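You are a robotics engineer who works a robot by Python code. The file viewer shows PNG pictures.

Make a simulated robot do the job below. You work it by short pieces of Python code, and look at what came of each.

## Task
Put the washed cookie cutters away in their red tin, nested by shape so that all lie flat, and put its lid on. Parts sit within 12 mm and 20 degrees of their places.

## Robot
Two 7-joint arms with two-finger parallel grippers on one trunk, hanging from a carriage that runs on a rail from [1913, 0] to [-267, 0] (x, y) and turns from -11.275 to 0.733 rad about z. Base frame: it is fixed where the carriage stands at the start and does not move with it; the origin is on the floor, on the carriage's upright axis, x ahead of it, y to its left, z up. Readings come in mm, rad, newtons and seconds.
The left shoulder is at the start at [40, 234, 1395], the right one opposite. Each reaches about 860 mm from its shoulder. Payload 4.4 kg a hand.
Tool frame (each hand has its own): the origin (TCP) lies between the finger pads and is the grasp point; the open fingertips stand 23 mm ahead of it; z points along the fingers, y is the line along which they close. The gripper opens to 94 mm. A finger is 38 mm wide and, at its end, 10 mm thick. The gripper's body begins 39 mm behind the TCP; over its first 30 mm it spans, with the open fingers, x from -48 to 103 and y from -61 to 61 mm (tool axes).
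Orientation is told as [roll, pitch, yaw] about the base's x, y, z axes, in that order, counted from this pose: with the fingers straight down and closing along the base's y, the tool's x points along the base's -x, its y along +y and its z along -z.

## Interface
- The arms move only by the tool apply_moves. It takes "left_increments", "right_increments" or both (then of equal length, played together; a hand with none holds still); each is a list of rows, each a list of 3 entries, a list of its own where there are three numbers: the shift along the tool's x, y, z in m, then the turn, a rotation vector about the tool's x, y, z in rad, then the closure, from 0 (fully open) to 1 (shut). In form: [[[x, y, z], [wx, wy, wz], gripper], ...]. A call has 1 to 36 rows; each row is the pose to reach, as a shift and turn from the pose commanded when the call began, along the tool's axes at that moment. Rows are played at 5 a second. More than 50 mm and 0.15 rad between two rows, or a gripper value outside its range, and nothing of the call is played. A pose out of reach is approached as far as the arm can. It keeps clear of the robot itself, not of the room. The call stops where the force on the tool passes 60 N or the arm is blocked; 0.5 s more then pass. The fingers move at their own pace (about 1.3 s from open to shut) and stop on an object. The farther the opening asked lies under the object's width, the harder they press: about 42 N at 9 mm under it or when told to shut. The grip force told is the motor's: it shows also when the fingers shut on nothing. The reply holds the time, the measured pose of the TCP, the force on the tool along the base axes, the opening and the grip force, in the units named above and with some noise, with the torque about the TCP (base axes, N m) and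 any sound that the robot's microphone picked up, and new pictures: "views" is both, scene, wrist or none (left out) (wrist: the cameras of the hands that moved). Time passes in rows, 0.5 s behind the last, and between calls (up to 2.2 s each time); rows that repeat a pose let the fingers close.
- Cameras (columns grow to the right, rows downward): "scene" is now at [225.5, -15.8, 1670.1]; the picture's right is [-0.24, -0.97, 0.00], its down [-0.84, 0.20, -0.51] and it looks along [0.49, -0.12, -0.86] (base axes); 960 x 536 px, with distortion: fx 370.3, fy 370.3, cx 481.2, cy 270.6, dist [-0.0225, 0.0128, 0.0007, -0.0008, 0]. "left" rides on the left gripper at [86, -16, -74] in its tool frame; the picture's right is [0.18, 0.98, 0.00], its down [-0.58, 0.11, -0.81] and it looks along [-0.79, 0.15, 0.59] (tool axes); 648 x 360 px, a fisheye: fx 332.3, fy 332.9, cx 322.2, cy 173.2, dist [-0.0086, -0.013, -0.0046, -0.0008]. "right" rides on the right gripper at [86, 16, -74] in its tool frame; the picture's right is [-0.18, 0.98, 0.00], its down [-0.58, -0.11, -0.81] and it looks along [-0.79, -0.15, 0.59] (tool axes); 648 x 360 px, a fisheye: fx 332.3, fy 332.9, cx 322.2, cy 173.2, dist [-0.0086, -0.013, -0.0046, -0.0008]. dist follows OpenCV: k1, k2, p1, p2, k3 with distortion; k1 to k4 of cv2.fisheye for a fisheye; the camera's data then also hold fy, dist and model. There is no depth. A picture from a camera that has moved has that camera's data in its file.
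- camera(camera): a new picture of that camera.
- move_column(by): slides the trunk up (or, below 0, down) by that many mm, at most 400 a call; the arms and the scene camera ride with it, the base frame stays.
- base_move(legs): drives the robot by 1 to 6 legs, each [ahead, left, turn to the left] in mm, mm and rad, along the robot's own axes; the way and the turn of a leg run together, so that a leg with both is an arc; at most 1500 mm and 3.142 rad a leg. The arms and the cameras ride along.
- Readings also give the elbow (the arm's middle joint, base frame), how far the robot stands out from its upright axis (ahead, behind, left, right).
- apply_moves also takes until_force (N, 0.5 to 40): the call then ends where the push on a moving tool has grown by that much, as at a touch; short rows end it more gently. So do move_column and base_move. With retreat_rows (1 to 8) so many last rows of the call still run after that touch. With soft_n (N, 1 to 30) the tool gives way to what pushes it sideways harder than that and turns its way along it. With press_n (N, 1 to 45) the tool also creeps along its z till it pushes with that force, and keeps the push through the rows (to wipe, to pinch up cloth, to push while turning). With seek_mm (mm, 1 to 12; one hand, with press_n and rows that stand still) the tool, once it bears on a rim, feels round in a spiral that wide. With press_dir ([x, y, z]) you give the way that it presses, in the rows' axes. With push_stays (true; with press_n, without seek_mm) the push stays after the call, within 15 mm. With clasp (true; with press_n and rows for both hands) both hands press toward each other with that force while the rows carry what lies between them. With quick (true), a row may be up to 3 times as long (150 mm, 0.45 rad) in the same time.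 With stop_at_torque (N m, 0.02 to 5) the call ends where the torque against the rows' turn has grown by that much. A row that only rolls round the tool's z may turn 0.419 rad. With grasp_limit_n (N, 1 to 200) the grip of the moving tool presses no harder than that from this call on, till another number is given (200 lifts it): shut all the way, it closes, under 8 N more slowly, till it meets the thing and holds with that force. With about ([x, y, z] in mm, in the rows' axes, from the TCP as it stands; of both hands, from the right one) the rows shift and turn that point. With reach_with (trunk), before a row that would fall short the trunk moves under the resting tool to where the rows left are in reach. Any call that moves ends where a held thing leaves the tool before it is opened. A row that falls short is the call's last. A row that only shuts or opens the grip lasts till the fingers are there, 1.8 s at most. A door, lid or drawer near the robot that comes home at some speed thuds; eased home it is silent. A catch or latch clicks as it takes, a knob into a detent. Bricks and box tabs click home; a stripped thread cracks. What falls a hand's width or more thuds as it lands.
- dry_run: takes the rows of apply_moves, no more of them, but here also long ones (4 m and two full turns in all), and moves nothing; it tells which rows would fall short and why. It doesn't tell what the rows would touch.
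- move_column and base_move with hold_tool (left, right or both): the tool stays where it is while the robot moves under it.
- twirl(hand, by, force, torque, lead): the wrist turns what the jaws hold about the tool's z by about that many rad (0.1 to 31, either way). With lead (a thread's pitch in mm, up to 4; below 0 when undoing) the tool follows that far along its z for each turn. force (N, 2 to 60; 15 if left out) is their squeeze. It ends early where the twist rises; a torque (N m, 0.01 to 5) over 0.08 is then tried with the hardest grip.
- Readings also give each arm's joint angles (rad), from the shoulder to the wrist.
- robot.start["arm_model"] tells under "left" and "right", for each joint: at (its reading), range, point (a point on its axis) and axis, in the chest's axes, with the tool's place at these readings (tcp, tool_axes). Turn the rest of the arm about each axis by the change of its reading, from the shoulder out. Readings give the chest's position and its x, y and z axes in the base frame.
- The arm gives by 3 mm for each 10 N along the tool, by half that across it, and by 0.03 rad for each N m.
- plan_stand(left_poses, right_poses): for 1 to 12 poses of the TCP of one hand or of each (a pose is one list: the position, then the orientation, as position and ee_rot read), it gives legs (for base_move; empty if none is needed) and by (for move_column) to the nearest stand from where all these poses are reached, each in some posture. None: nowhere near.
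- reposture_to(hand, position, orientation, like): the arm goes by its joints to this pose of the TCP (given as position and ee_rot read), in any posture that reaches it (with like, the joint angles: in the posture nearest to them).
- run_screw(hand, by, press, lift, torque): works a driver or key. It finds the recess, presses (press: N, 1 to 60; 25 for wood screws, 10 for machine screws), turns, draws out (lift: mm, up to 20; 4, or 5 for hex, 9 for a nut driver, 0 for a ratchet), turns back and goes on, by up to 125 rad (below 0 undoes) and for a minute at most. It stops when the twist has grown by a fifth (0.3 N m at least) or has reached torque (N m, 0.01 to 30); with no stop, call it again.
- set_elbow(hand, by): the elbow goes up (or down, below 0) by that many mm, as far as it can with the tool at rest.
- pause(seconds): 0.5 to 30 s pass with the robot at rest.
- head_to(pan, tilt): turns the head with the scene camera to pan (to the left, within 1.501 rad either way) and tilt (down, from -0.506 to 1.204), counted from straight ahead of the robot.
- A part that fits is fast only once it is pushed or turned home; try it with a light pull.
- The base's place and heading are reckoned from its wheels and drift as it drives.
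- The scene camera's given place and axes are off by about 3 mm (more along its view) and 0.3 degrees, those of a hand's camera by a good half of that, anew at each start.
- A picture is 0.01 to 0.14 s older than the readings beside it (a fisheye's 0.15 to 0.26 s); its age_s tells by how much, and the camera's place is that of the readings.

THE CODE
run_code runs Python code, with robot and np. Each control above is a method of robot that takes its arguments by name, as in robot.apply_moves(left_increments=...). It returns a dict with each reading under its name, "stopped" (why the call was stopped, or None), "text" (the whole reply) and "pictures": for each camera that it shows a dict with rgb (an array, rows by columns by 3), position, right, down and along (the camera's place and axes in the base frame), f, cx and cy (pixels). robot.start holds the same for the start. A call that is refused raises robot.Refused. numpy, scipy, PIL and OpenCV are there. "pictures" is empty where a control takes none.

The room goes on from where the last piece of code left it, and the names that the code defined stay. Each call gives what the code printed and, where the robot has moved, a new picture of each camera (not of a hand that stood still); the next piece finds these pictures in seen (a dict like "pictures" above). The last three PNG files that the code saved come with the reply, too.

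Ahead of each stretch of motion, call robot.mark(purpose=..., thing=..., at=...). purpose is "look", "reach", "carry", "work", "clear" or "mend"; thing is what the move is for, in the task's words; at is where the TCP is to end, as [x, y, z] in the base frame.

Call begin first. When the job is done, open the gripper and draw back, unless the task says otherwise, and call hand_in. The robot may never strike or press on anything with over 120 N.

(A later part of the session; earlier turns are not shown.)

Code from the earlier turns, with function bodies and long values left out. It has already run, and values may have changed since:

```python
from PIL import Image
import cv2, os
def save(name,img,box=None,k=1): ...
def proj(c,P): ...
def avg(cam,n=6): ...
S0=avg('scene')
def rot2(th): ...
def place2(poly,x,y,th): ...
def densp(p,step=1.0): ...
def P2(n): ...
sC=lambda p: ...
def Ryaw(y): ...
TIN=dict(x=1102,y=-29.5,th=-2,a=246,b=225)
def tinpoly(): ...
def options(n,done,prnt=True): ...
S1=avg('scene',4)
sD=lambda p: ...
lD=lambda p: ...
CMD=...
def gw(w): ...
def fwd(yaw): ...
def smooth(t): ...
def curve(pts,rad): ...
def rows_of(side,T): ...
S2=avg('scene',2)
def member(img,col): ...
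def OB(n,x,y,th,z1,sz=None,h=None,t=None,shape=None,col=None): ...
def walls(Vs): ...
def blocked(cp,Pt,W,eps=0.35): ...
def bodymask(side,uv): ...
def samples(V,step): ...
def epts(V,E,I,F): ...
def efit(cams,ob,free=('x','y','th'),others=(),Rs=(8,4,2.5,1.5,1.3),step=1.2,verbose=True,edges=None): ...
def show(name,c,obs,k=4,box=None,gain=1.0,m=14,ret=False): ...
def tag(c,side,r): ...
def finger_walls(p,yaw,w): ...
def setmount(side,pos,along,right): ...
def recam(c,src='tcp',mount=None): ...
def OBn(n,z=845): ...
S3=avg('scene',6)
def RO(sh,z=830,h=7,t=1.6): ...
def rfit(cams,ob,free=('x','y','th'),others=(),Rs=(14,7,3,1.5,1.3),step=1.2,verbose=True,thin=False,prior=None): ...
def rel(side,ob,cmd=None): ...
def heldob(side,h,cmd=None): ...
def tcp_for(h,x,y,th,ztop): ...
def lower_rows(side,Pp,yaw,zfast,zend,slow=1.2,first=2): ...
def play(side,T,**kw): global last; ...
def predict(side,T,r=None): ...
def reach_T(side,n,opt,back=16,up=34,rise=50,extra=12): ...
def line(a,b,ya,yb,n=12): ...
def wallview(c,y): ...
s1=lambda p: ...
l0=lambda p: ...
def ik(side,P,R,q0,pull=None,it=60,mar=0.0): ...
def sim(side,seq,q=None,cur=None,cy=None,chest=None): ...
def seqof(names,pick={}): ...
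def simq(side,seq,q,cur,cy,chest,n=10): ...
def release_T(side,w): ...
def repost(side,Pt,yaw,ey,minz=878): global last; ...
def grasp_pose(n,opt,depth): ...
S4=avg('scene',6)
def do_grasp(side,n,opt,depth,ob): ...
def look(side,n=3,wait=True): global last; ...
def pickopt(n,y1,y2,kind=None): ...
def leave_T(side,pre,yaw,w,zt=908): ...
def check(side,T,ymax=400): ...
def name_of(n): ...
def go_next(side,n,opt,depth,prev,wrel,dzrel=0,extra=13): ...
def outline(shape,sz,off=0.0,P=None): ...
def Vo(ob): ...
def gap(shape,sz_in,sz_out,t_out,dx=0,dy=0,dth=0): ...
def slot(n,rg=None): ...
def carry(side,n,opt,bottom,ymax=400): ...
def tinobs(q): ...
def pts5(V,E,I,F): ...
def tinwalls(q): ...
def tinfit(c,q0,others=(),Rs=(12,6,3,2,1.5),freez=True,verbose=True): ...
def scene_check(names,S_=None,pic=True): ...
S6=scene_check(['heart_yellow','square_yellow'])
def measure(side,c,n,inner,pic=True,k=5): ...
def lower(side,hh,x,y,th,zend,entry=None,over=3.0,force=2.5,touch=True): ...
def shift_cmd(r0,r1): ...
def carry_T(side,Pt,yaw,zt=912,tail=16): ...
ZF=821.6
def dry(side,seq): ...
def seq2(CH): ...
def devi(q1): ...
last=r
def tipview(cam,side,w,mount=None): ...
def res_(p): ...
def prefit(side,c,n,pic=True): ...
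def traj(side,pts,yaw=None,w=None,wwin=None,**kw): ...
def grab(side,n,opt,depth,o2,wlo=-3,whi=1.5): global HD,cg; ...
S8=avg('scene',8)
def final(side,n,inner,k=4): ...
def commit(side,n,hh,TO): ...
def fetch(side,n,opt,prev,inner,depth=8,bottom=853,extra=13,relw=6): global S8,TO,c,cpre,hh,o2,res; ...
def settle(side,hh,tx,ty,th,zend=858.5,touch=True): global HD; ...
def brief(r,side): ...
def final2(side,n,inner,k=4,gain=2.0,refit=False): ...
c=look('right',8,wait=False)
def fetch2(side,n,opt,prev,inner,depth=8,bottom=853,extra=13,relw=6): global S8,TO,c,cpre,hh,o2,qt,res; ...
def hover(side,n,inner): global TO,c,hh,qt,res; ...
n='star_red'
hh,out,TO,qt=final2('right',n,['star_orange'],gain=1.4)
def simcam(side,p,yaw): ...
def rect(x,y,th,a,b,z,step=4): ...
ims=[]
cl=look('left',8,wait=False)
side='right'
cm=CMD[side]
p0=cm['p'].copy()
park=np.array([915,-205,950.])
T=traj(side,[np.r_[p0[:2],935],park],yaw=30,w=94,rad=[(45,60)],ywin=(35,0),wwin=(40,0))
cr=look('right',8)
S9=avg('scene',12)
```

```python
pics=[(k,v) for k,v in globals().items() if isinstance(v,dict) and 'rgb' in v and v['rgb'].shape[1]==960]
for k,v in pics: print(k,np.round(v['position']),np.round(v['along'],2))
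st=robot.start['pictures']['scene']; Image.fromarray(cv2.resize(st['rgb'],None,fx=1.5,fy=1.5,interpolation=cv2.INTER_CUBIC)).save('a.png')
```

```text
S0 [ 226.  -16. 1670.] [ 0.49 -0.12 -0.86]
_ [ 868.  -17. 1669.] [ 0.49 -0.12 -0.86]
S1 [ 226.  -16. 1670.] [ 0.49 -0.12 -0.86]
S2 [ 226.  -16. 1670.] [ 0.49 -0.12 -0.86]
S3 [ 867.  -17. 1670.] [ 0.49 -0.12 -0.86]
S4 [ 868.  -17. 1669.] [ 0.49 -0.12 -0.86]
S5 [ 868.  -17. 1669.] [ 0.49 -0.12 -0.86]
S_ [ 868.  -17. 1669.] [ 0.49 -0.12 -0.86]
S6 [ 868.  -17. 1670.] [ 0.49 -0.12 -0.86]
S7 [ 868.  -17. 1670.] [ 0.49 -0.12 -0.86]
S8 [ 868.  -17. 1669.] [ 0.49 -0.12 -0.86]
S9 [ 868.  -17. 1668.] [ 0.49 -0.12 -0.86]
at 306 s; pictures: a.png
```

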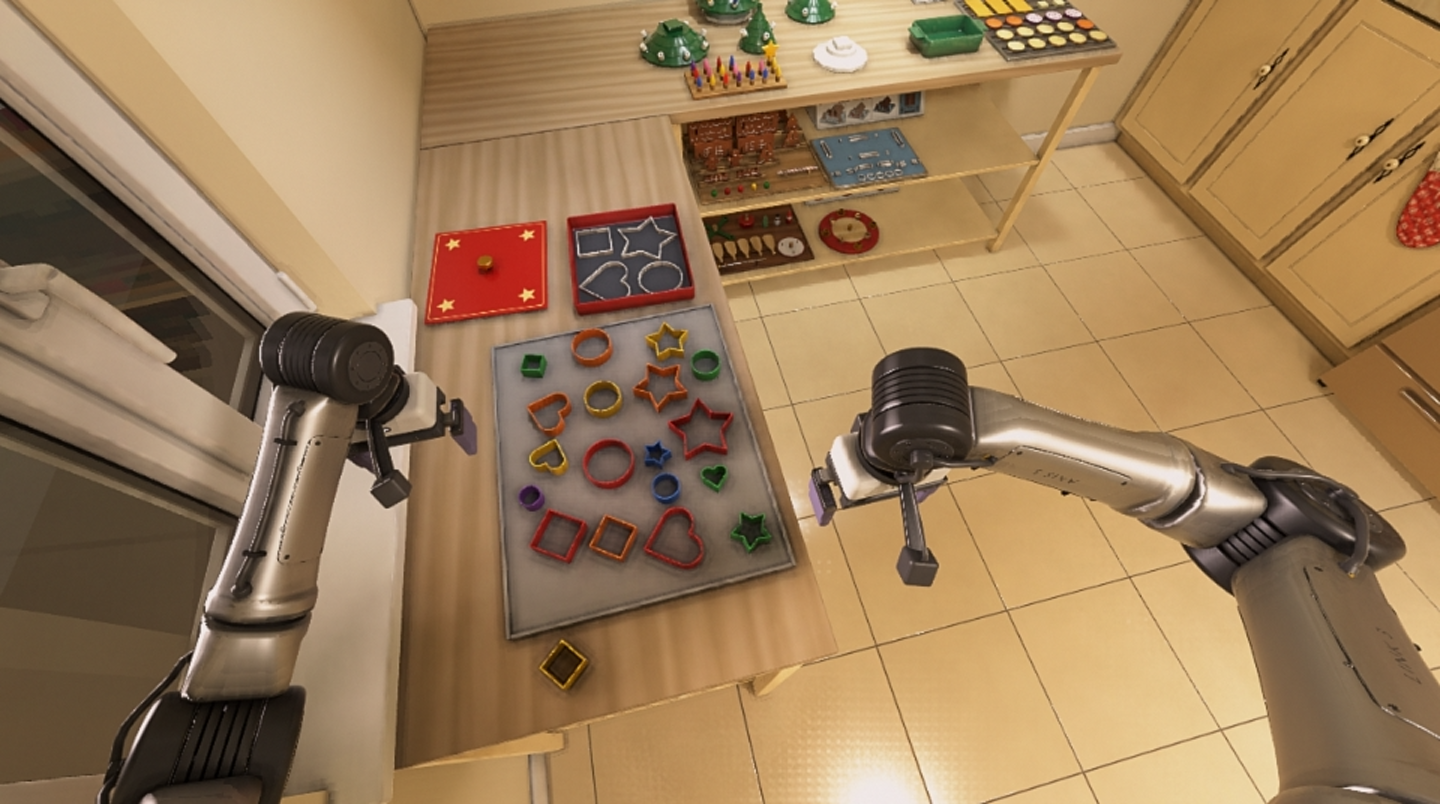

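```python
from scipy.optimize import least_squares
from scipy.ndimage import map_coordinates
from scipy.spatial.transform import Rotation as Rot
def lidpts(L,kind,I,F):
    a,b=(L['a'],L['b']) if kind=='edge' else (L['ga'],L['gb'])
    V=np.array([[a,b],[-a,b],[-a,-b],[a,-b],[a,b]])/2; q=V[I]+(V[I+1]-V[I])*F[:,None]; t=(V[I+1]-V[I]); t=t/np.linalg.norm(t,axis=1)[:,None]; nr=np.c_[t[:,1],-t[:,0]]
    R_=Rot.from_euler('zxy',[L['th'],L.get('rx',0),L.get('ry',0)],degrees=True).as_matrix(); z3=lambda u:np.c_[u,np.zeros(len(u))]@R_.T
    return z3(q)+[L['x'],L['y'],L['z']],z3(t),z3(nr)
def lidobs(c,L,kind,R_,sides=(0,1,2,3),n=70,mask=None):
    I=np.repeat(sides,n); F=np.tile(np.linspace(.05,.95,n),len(sides)); off=c.get('off',np.zeros(3))
    pt,tg,nr=lidpts(L,kind,I,F); pt=pt+off; uv=proj(c,pt); tv=proj(c,pt+tg*.01)-uv; nv=np.c_[tv[:,1],-tv[:,0]]; nv/=np.linalg.norm(nv,axis=1)[:,None]; nv*=np.sign(((proj(c,pt+nr*.1)-uv)*nv).sum(1))[:,None]
    h,w=c['rgb'].shape[:2]; ok=(uv[:,0]>5)&(uv[:,0]<w-6)&(uv[:,1]>5)&(uv[:,1]<h-6)&(((pt-c['position'])@c['along'])>0)
    if 'side' in c: ok&=~bodymask(c['side'],uv)
    I,F,uv,nv=I[ok],F[ok],uv[ok],nv[ok]
    f_=cv2.GaussianBlur(c['rgb'].astype(np.float32),(0,0),0.6); ts=np.arange(-R_-2,R_+2.01,.25); g=uv[:,None]+ts[None,:,None]*nv[:,None]
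    pr=np.stack([map_coordinates(f_[...,k],[g[...,1],g[...,0]],order=3,mode='nearest') for k in range(3)],-1); a_=np.arange(len(I))
    if kind=='gold': A=pr[...,1]; G=A[:,8:-8]-(A[:,16:]+A[:,:-16])/2; thr=10
    else: A=pr[...,1]; G=A[:,10:-6]-A[:,6:-10]; thr=10
    tm=ts[8:-8]; j=G.argmax(1); gm=G.max(1); good=(j>0)&(j<len(tm)-1)&(gm>thr); j=np.clip(j,1,len(tm)-2)
    ins=pr[a_,j]; good&=(ins[:,0]>1.5*ins[:,1])&(ins[:,0]>1.5*ins[:,2])
    dd=.5*(G[a_,j-1]-G[a_,j+1])/np.minimum(G[a_,j-1]-2*G[a_,j]+G[a_,j+1],-1e-9); o_=tm[j]+.25*np.clip(dd,-1,1)
    return (c,kind,I[good],F[good],(uv+o_[:,None]*nv)[good],nv[good])
def lidfit(cams,L,free,kinds=('gold',),Rs=(6,3,1.5,1.2),verbose=True):
    L=dict(L)
    for R_ in Rs:
        OBS=[lidobs(c,L,k,R_,sides=c.get('sides',{}).get(k,(0,1,2,3))) for c in cams for k in kinds]
        def f(q):
            L2=dict(L); L2.update(zip(free,q)); return np.concatenate([((proj(c,lidpts(L2,k,I,F)[0]+c.get('off',0))-m)*nv).sum(1) for c,k,I,F,m,nv in OBS if len(I)])
        s=least_squares(f,[L.get(k,0) for k in free],loss='cauchy',f_scale=max(.3,R_/5),diff_step=None,x_scale=1.0); L.update(zip(free,s.x.tolist()))
    r_=f(s.x); inl=np.abs(r_)<.7; sd=np.sqrt(np.diag(np.linalg.pinv(s.jac.T@s.jac)))*.4; L['obs']=OBS
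    if verbose: print({k:round(L[k],2) for k in free},'rms',round(float(np.sqrt(np.mean(r_[inl]**2))),2),'in',inl.sum(),len(r_),'sd',sd.round(2),[(o_[1],np.bincount(o_[2],minlength=4).tolist()) for o_ in OBS])
    return L
def lidshow(name,c,L,box,k,extra=(),gain=1.0):
    box=np.array(box); im=cv2.resize(np.clip(255*(c['rgb'][box[1]:box[3],box[0]:box[2]]/255.)**(1/gain),0,255).astype(np.uint8),None,fx=k,fy=k,interpolation=cv2.INTER_CUBIC)
    I=np.repeat(range(4),50); F=np.tile(np.linspace(0,1,50),4); S=[(lidpts(L,'edge',I,F)[0],(0,255,255)),(lidpts(L,'gold',I,F)[0],(0,0,255))] if L else []
    for P_,col in S+list(extra):
        for p in (proj(c,P_+c.get('off',0))-box[:2]+.5)*k-.5:
            if np.isfinite(p).all() and abs(p).max()<1e4: cv2.circle(im,(int(round(p[0])),int(round(p[1]))),1,col,-1)
    Image.fromarray(im).save(name)
SO=np.array([4.5,-2.5,0]); S9['off']=SO
L0=dict(x=1135.5,y=260,th=-4,z=825,a=255,b=236,ga=239,gb=220)
L1=lidfit([S9],L0,('x','y','th','ga','gb'))
L1=lidfit([S9],L1,('a','b'),kinds=('edge',),Rs=(2,1.5,1.2))
L2=lidfit([cl],L1,('x','y','th','z'),Rs=(8,4,2,1.5))
lidshow('s.png',S9,L1,(255,310,400,470),7); lidshow('p.png',cl,L2,(0,0,648,220),2)
```

```text
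{'x': 1140.39, 'y': 264.53, 'th': -3.71, 'ga': 238.48, 'gb': 223.58} rms 0.15 in 219 219 sd [0.11 0.14 0.07 0.22 0.26] [('gold', [29, 70, 70, 50])]
{'a': 258.97, 'b': 239.72} rms 0.3 in 117 187 sd [0.35 0.33] [('edge', [6, 61, 68, 52])]
{'x': 1136.48, 'y': 263.29, 'th': -3.68, 'z': 827.8} rms 0.09 in 124 124 sd [0.14 0.05 0.05 0.1 ] [('gold', [46, 0, 25, 53])]
at 306 s; pictures: s.png, p.png
```

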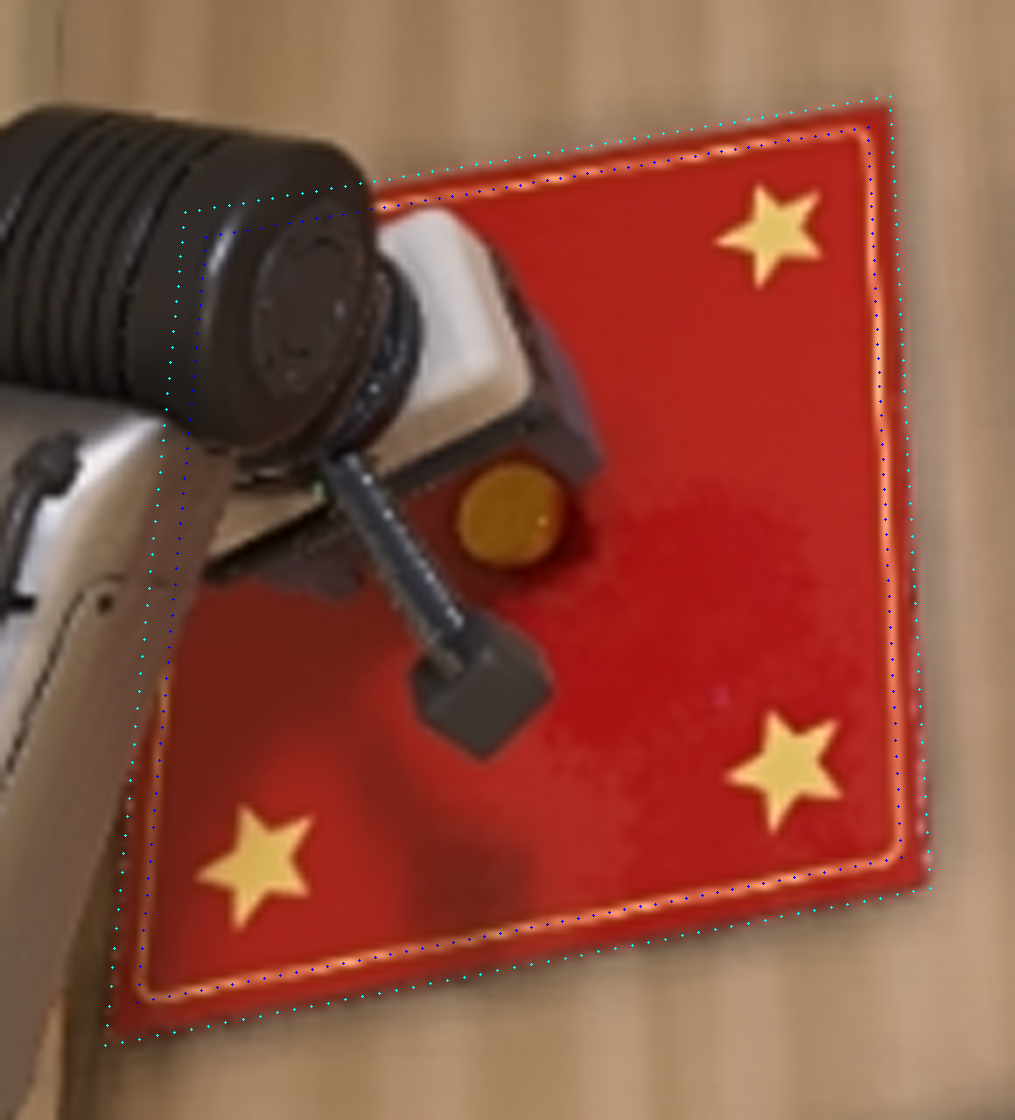

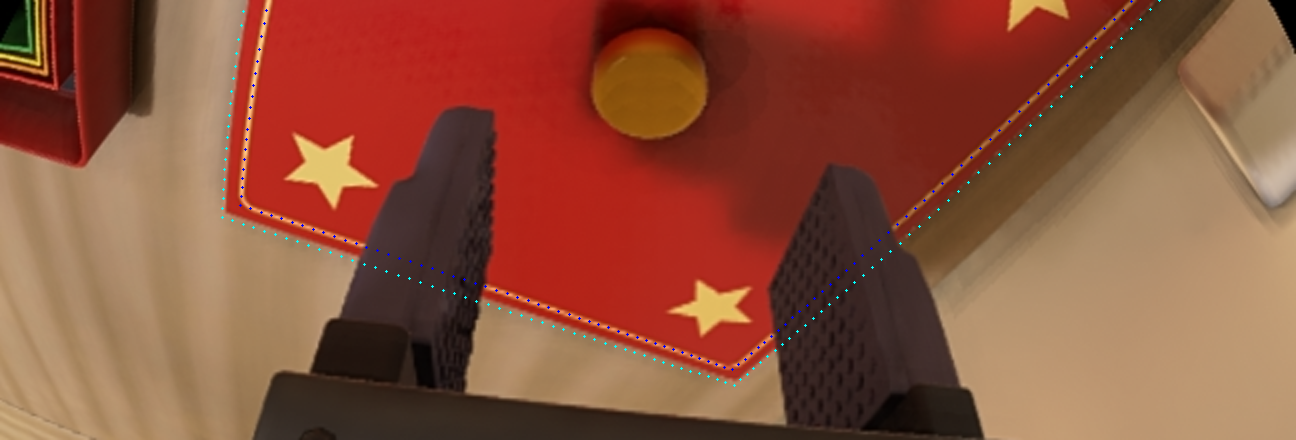

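```python
clt=recam(cl,'tcp'); print(cl['tcp'],cl['rpy'],cl['cmd']['p'])
L3=lidfit([S9,clt],L2,('x','y','th','z','ga','gb'),Rs=(4,2,1.5))
L4=lidfit([clt],dict(L3),('a','b'),kinds=('edge',),Rs=(3,2,1.5))
save('a.png',cr['rgb'],(510,160,630,280),9); save('s.png',S0['rgb'],(275,135,470,225),7); save('p.png',cl['rgb'],(280,0,370,80),11)
```

```text
[1134.1  261.3  924.9] [0.    0.003 0.262] [1131.9721975   260.52396298  925.        ]
{'x': 1139.27, 'y': 264.08, 'th': -3.72, 'z': 827.25, 'ga': 237.05, 'gb': 223.93} rms 0.21 in 341 342 sd [0.18 0.08 0.04 0.24 0.27 0.29] [('gold', [29, 70, 70, 49]), ('gold', [46, 0, 25, 53])]
{'a': 250.54, 'b': 237.42} rms 0.25 in 97 97 sd [0.2  0.18] [('edge', [19, 0, 25, 53])]
at 306 s; pictures: a.png, s.png, p.png
```

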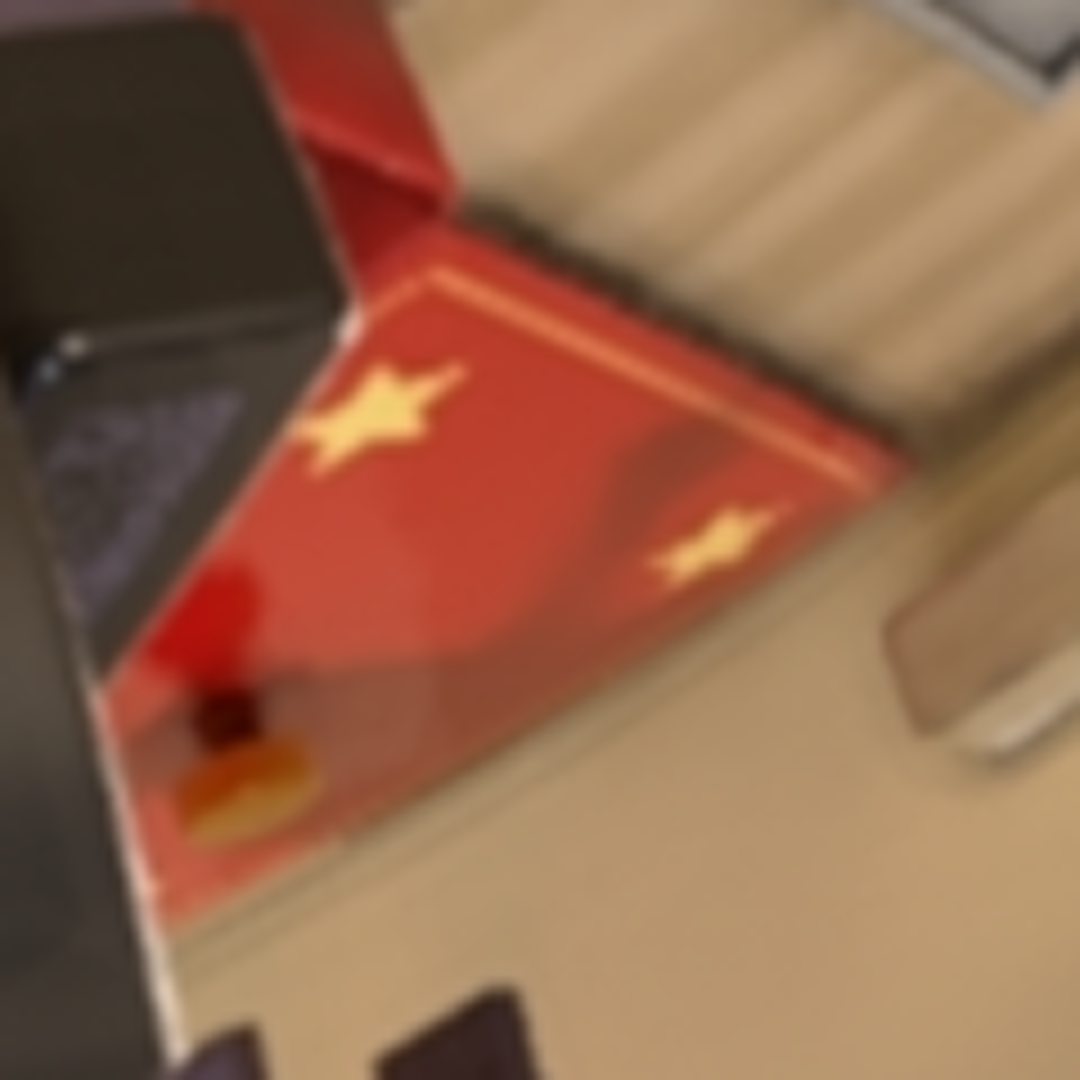

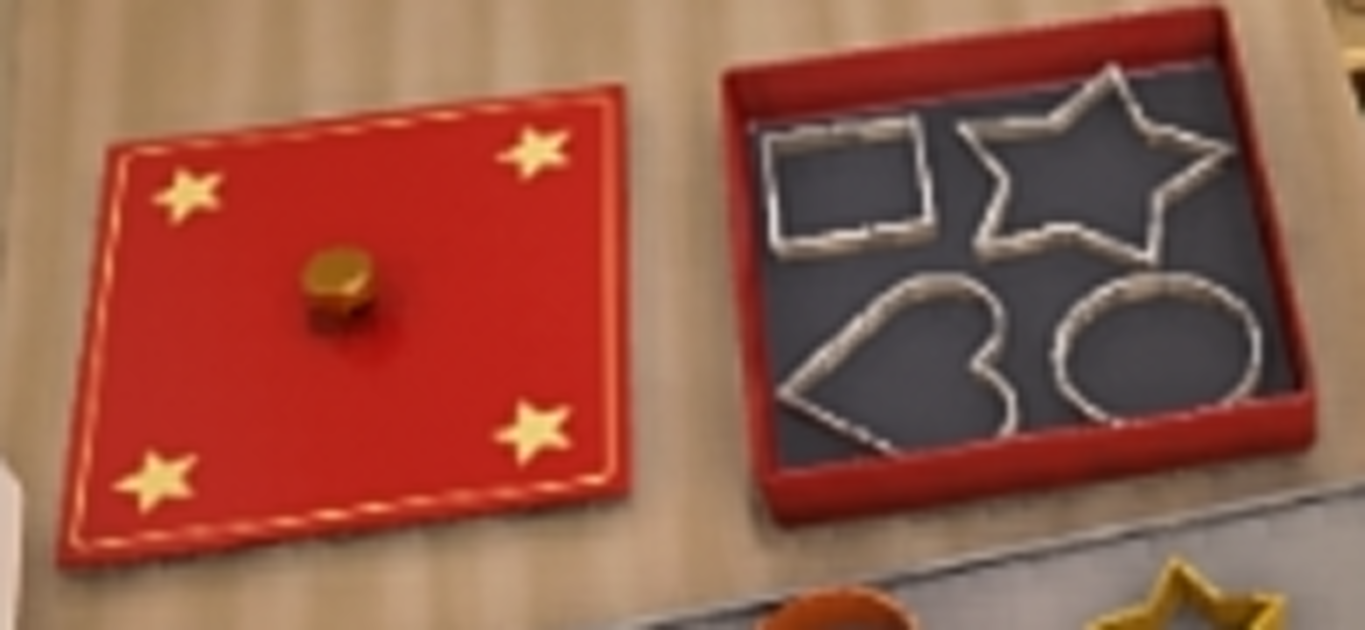

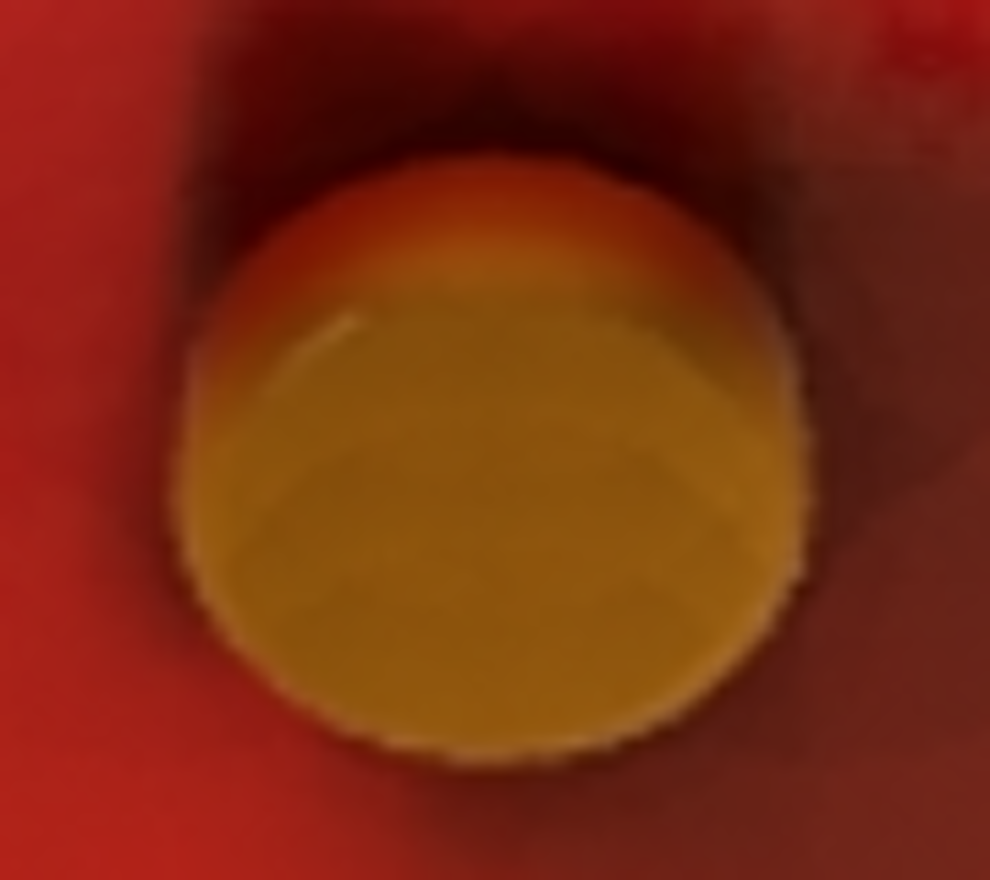

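```python
def circ(x,y,z,r,n=120): a=np.linspace(0,2*np.pi,n); return np.c_[x+r*np.cos(a),y+r*np.sin(a),np.full(n,z)]
# knob silhouette in the left camera
tg=np.array([172/11+280-.5,815/11+280-.5,152/11-.5,768/11-.5])
def sil(q,x=L2['x']):
    y,zt,zb,r=q; u=np.vstack([proj(cl,circ(x,y,zt,r)),proj(cl,circ(x,y,zb,r))]); return np.array([u[:,0].min(),u[:,0].max(),u[:,1].min(),u[:,1].max()])-tg
for x in (L2['x']-2,L2['x'],L2['x']+2): print(round(x,1),least_squares(sil,[263,856,848,14],args=(x,)).x.round(1))
# tin rim in the scene picture
def edgefit(c,segs,q0,names,Rs=(3,2,1.5)):
    q=np.array(q0,float); f_=cv2.GaussianBlur(c['rgb'].astype(np.float32),(0,0),0.6); off=c.get('off',0)
    for R_ in Rs:
        O=[]
        for s,(A_,B_,N_,ch) in enumerate(segs(q)):
            F=np.linspace(0,1,60); pt=A_+(B_-A_)*F[:,None]+off; uv=proj(c,pt); tv=proj(c,pt+(B_-A_)*1e-4)-uv; nv=np.c_[tv[:,1],-tv[:,0]]; nv/=np.linalg.norm(nv,axis=1)[:,None]; nv*=np.sign(((proj(c,pt+N_*.1)-uv)*nv).sum(1))[:,None]
            ts=np.arange(-R_-.5,R_+.51,.25); g=uv[:,None]+ts[None,:,None]*nv[:,None]; pr=map_coordinates(f_@np.array(ch,float),[g[...,1],g[...,0]],order=3,mode='nearest'); G=pr[:,4:]-pr[:,:-4]
            tm=ts[2:-2]; j=G.argmax(1); gm=G.max(1); good=(j>0)&(j<len(tm)-1)&(gm>5); j=np.clip(j,1,len(tm)-2); a_=np.arange(len(j))
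            dd=.5*(G[a_,j-1]-G[a_,j+1])/np.minimum(G[a_,j-1]-2*G[a_,j]+G[a_,j+1],-1e-9); O.append((F[good],(uv+(tm[j]+.25*np.clip(dd,-1,1))[:,None]*nv)[good],nv[good]))
        def f(q,split=False):
            R=[((proj(c,A_+(B_-A_)*F[:,None]+off)-m)*nv).sum(1) if len(F) else np.zeros(0) for (A_,B_,N_,ch),(F,m,nv) in zip(segs(q),O)]; return R if split else np.concatenate(R)
        q=least_squares(f,q,loss='cauchy',f_scale=.3).x
    print(dict(zip(names,q.round(2).tolist())),[(len(r_),round(float(np.median(r_)),2),round(float(np.std(r_)),2)) for r_ in f(q,True) if len(r_)]); return q
def seg(x,y,th,a,b,z,side,sgn,ch,f0=.08,f1=.92):
    V=np.array([[a,b],[-a,b],[-a,-b],[a,-b],[a,b]])/2; A_,B_=V[side],V[side+1]; t=(B_-A_)/np.linalg.norm(B_-A_); R_=rot2(np.radians(th))
    w=lambda u:np.r_[R_@u+[x,y],z]; return w(A_+(B_-A_)*f0),w(A_+(B_-A_)*f1),sgn*np.r_[R_@[t[1],-t[0]],0],ch
G_=(0,1,0); NR=(-1,.5,.5)
def tinsegs(q,t=3,zr=852.5):
    x,y,th,a,b=q[:5]
    return [seg(x,y,th,a,b,zr,0,1,G_),seg(x,y,th,a,b,zr,2,1,G_),seg(x,y,th,a,b,zr,3,1,G_),seg(x,y,th,a-2*t,b-2*t,zr,1,-1,(-1,0,0))]
qT=edgefit(S9,tinsegs,[1093.6,-23.3,-2.2,252,232],'x y th a b'.split())
def tinsegs2(q):
    x,y,th,a,b=q[:5]
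    return [seg(x,y,th,a,b,ZF,0,-1,G_),seg(x,y,th,a,b,ZF,2,-1,G_),seg(x,y,th,a,b,ZF,3,-1,G_),seg(x,y,th,a,b,852.5,1,-1,(-1,0,0))]
qI=edgefit(S9,tinsegs2,[1093.6,-23.3,-2.2,246,226],'x y th a b'.split())
lidshow('s.png',S9,None,(395,305,530,450),7,extra=[(rect(*qT,852.5),(0,255,255)),(rect(*qI,ZF),(255,255,255)),(rect(*qI,852.5),(255,255,0))])
crt=recam(cr,'tcp'); lidshow('a.png',crt,None,(290,70,570,225),4.5,extra=[(rect(*qT,852.5),(0,255,255)),(rect(*qT,818),(255,255,255)),(rect(*qI,852.5),(255,255,0))],gain=1.3)
```

```text
1134.5 [262.5 853.5 844.9  14.8]
1136.5 [263.5 849.9 841.1  15.2]
1138.5 [264.5 846.3 837.3  15.5]
{'x': 1094.68, 'y': -21.1, 'th': -2.51, 'a': 251.31, 'b': 238.17} [(59, 0.03, 0.4), (60, 0.01, 0.15), (60, -0.02, 0.13), (60, -0.0, 0.1)]
{'x': 1094.77, 'y': -22.67, 'th': -2.42, 'a': 245.6, 'b': 225.17} [(56, 0.01, 0.17), (60, 0.0, 0.25), (59, 0.0, 0.21), (60, 0.0, 0.09)]
at 306 s; pictures: s.png, a.png
```

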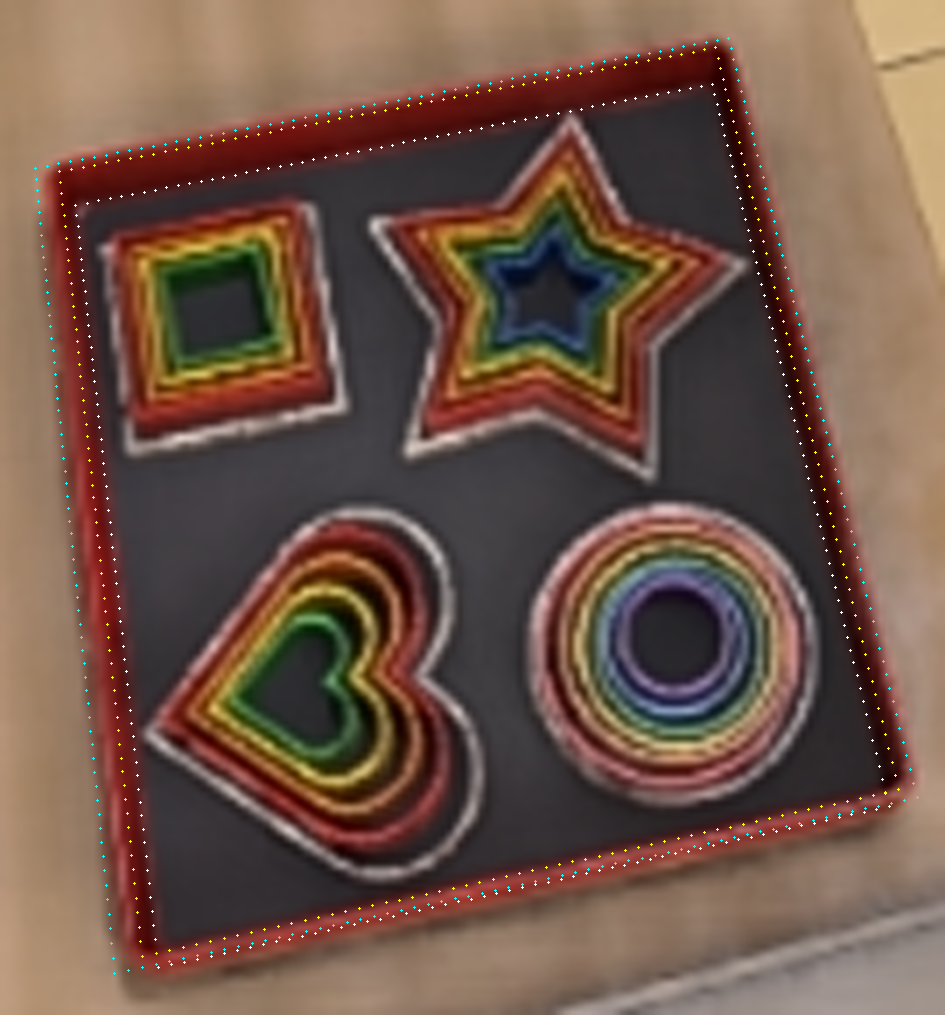

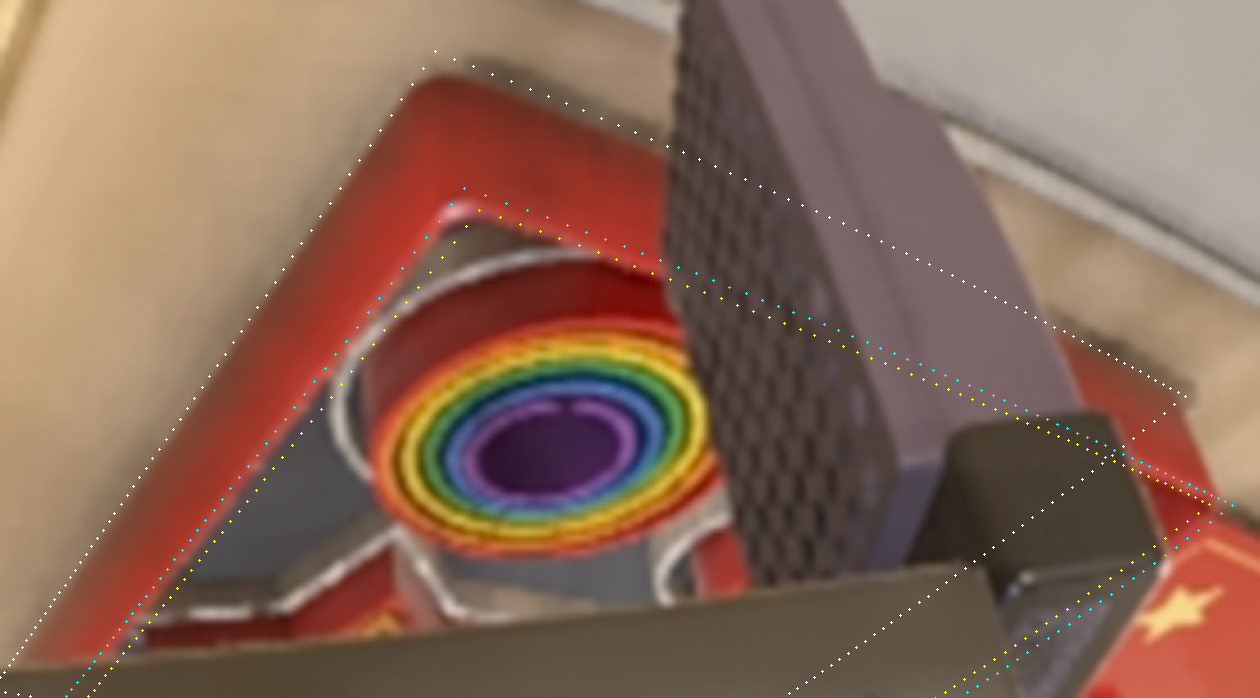

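```python
for nm,S in (('S0',S0),('S1',S1),('S2',S2),('S3',S3),('S4',S4),('S6',S6),('S8',S8),('S9',S9)):
    S['off']=SO; print(nm,end=' ')
    for z in (827,):
        La=lidfit([S],dict(L3,z=z),('x','y','th','ga','gb'),Rs=(3,2,1.5,1.2))
    Lb=lidfit([S],dict(La,a=La['ga']+14,b=La['gb']+14),('a','b'),kinds=('edge',),Rs=(1.5,1.2))
    if nm=='S0': lidshow('s.png',S,Lb,(275,135,380,225),11)
    if nm=='S3': lidshow('a.png',S,Lb,(255,310,400,470),7)
```

```text
S0 {'x': 1144.07, 'y': 262.44, 'th': -3.7, 'ga': 238.38, 'gb': 222.12} rms 0.14 in 220 220 sd [0.44 0.12 0.1  0.88 0.23] [('gold', [70, 70, 70, 10])]
{'a': 256.48, 'b': 239.68} rms 0.19 in 210 211 sd [0.62 0.3 ] [('edge', [70, 1, 70, 70])]
S1 {'x': 1143.78, 'y': 262.48, 'th': -3.7, 'ga': 238.03, 'gb': 222.09} rms 0.14 in 220 220 sd [0.49 0.12 0.1  0.99 0.23] [('gold', [70, 70, 70, 10])]
{'a': 256.95, 'b': 239.66} rms 0.19 in 211 211 sd [0.62 0.3 ] [('edge', [70, 1, 70, 70])]
S2 {'x': 1143.91, 'y': 262.38, 'th': -3.7, 'ga': 238.3, 'gb': 222.08} rms 0.14 in 220 220 sd [0.48 0.12 0.1  0.97 0.24] [('gold', [70, 70, 70, 10])]
{'a': 256.63, 'b': 239.68} rms 0.19 in 210 210 sd [0.61 0.31] [('edge', [70, 0, 70, 70])]
S3 {'x': 1139.7, 'y': 263.85, 'th': -3.73, 'ga': 237.9, 'gb': 222.94} rms 0.13 in 201 202 sd [0.11 0.19 0.08 0.21 0.38] [('gold', [70, 41, 21, 70])]
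{'a': 253.68, 'b': 237.77} rms 0.12 in 151 153 sd [0.28 0.24] [('edge', [70, 1, 12, 70])]
S4 {'x': 1139.75, 'y': 263.83, 'th': -3.73, 'ga': 237.92, 'gb': 223.04} rms 0.13 in 280 280 sd [0.09 0.09 0.06 0.19 0.18] [('gold', [70, 70, 70, 70])]
{'a': 253.7, 'b': 238.2} rms 0.19 in 198 211 sd [0.28 0.23] [('edge', [70, 3, 68, 70])]
S6 {'x': 1139.76, 'y': 263.85, 'th': -3.73, 'ga': 237.94, 'gb': 223.04} rms 0.13 in 280 280 sd [0.09 0.09 0.06 0.19 0.19] [('gold', [70, 70, 70, 70])]
{'a': 253.8, 'b': 238.21} rms 0.2 in 201 211 sd [0.27 0.23] [('edge', [70, 5, 66, 70])]
S8 {'x': 1139.76, 'y': 263.88, 'th': -3.72, 'ga': 237.92, 'gb': 223.08} rms 0.14 in 219 219 sd [0.11 0.14 0.08 0.22 0.26] [('gold', [30, 70, 70, 49])]
{'a': 253.7, 'b': 239.03} rms 0.22 in 117 130 sd [0.32 0.33] [('edge', [4, 4, 68, 54])]
S9 {'x': 1139.73, 'y': 263.87, 'th': -3.71, 'ga': 237.91, 'gb': 223.04} rms 0.14 in 218 219 sd [0.11 0.14 0.07 0.22 0.26] [('gold', [30, 70, 70, 49])]
{'a': 253.77, 'b': 239.1} rms 0.23 in 118 129 sd [0.32 0.33] [('edge', [5, 3, 67, 54])]
at 306 s; pictures: s.png, a.png
```

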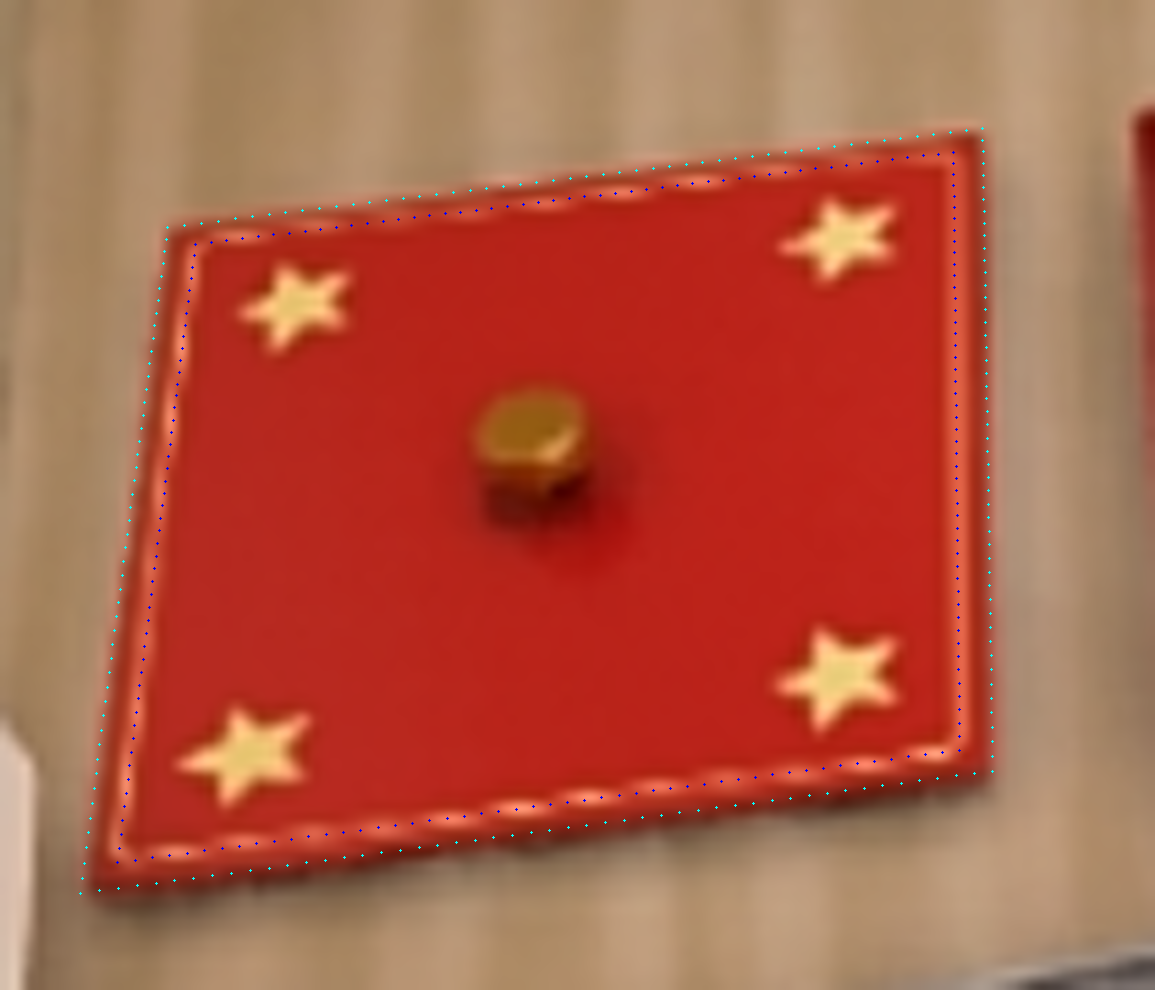

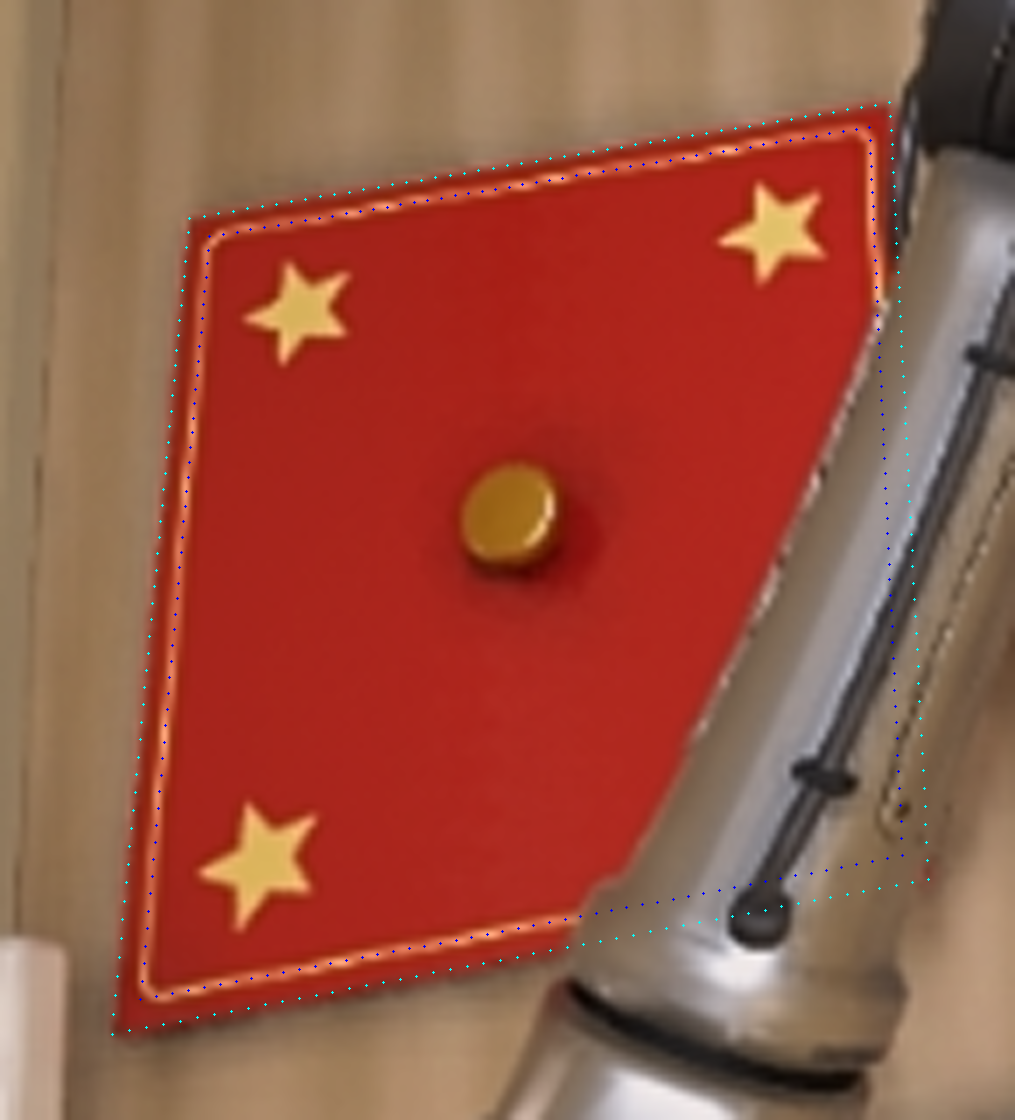

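```python
def profile(c,x,y,th,z,side,d,u=(-80,80)):
    n_=np.array([[0,1],[-1,0],[0,-1],[1,0]][side],float); t=np.array([n_[1],-n_[0]]); U=np.linspace(*u,160)
    q=(d[:,None,None]*n_+U[None,:,None]*t)@rot2(np.radians(th)).T+[x,y]; P_=np.concatenate([q,np.full(q.shape[:2]+(1,),z)],-1)+c.get('off',0); uv=proj(c,P_)
    return np.stack([map_coordinates(c['rgb'][...,k].astype(float),[uv[...,1],uv[...,0]],order=3,mode='nearest') for k in range(3)],-1)
im=np.full((1000,1200,3),255,np.uint8); d=np.arange(100,140,.1)
for s in range(4):
    pr=profile(S9,1094.5,-22.8,-2.35,853,s,d,(-100,100)); m=pr.mean(1); y0=250*s+240
    for v in range(100,140,2): cv2.line(im,(int((v-100)*30),y0-230),(int((v-100)*30),y0),(200,200,200)); cv2.putText(im,str(v),(int((v-100)*30)-12,y0+8),0,.4,(0,0,0))
    for k,col in enumerate([(255,0,0),(0,160,0),(0,0,255)]): cv2.polylines(im,[np.c_[(d-100)*30,y0-m[:,k]].astype(np.int32)],False,col,2)
    cv2.putText(im,['left','near','right','far'][s],(10,y0-200),0,.8,(0,0,0))
Image.fromarray(im).save('a.png')
```

```text
at 306 s; pictures: a.png
```

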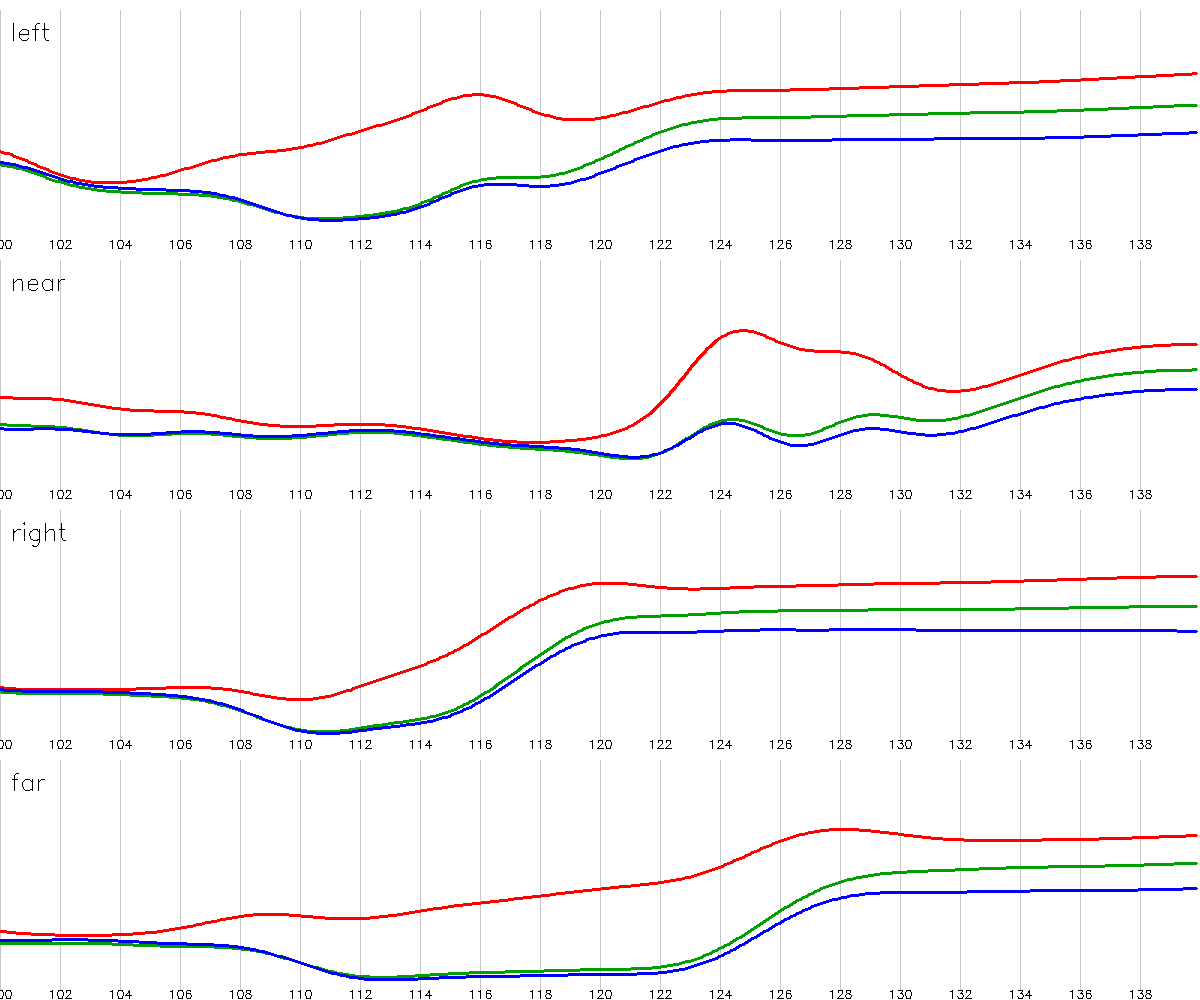

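```python
for S,uv,xy in ((S0,(322.7,173.3),(1144.0,262.4)),(S3,(327.4,382.6),(1139.75,263.85))):
    zs=np.arange(835,870,.25); e=[np.linalg.norm(proj(S,np.array([[xy[0],xy[1],z]])+SO)[0]-uv) for z in zs]; print(zs[np.argmin(e)],min(e))
K=dict(x=L2['x'],y=L2['y'])
lidshow('p.png',cl,L2,(260,0,390,100),9,extra=[(circ(K['x'],K['y'],850,15.2),(255,255,255)),(circ(K['x'],K['y'],841.2,15.2),(255,255,0))])
lidshow('a.png',crt,L3,(510,160,630,280),9,extra=[(circ(L3['x'],L3['y'],850,15.2,40),(255,255,255)),(circ(L3['x'],L3['y'],841.2,15.2,40),(255,255,0))])
print(CMD['left'],last['left_joint angles'],last['left_elbow'])
```

```text
850.0 0.06714008890101929
848.5 0.1264997674665712
{'p': array([1131.9721975 ,  260.52396298,  925.        ]), 'R': array([[-0.96592583, -0.25881905,  0.        ],
       [-0.25881905,  0.96592583,  0.        ],
       [ 0.        ,  0.        , -1.        ]]), 'yaw': 15.0, 'g': 0.36305732484076436} [0.335, 0.41, -0.428, 1.548, 0.506, -1.698, 0.653] [825.3, 369.9, 1073.2]
at 306 s; pictures: p.png, a.png
```

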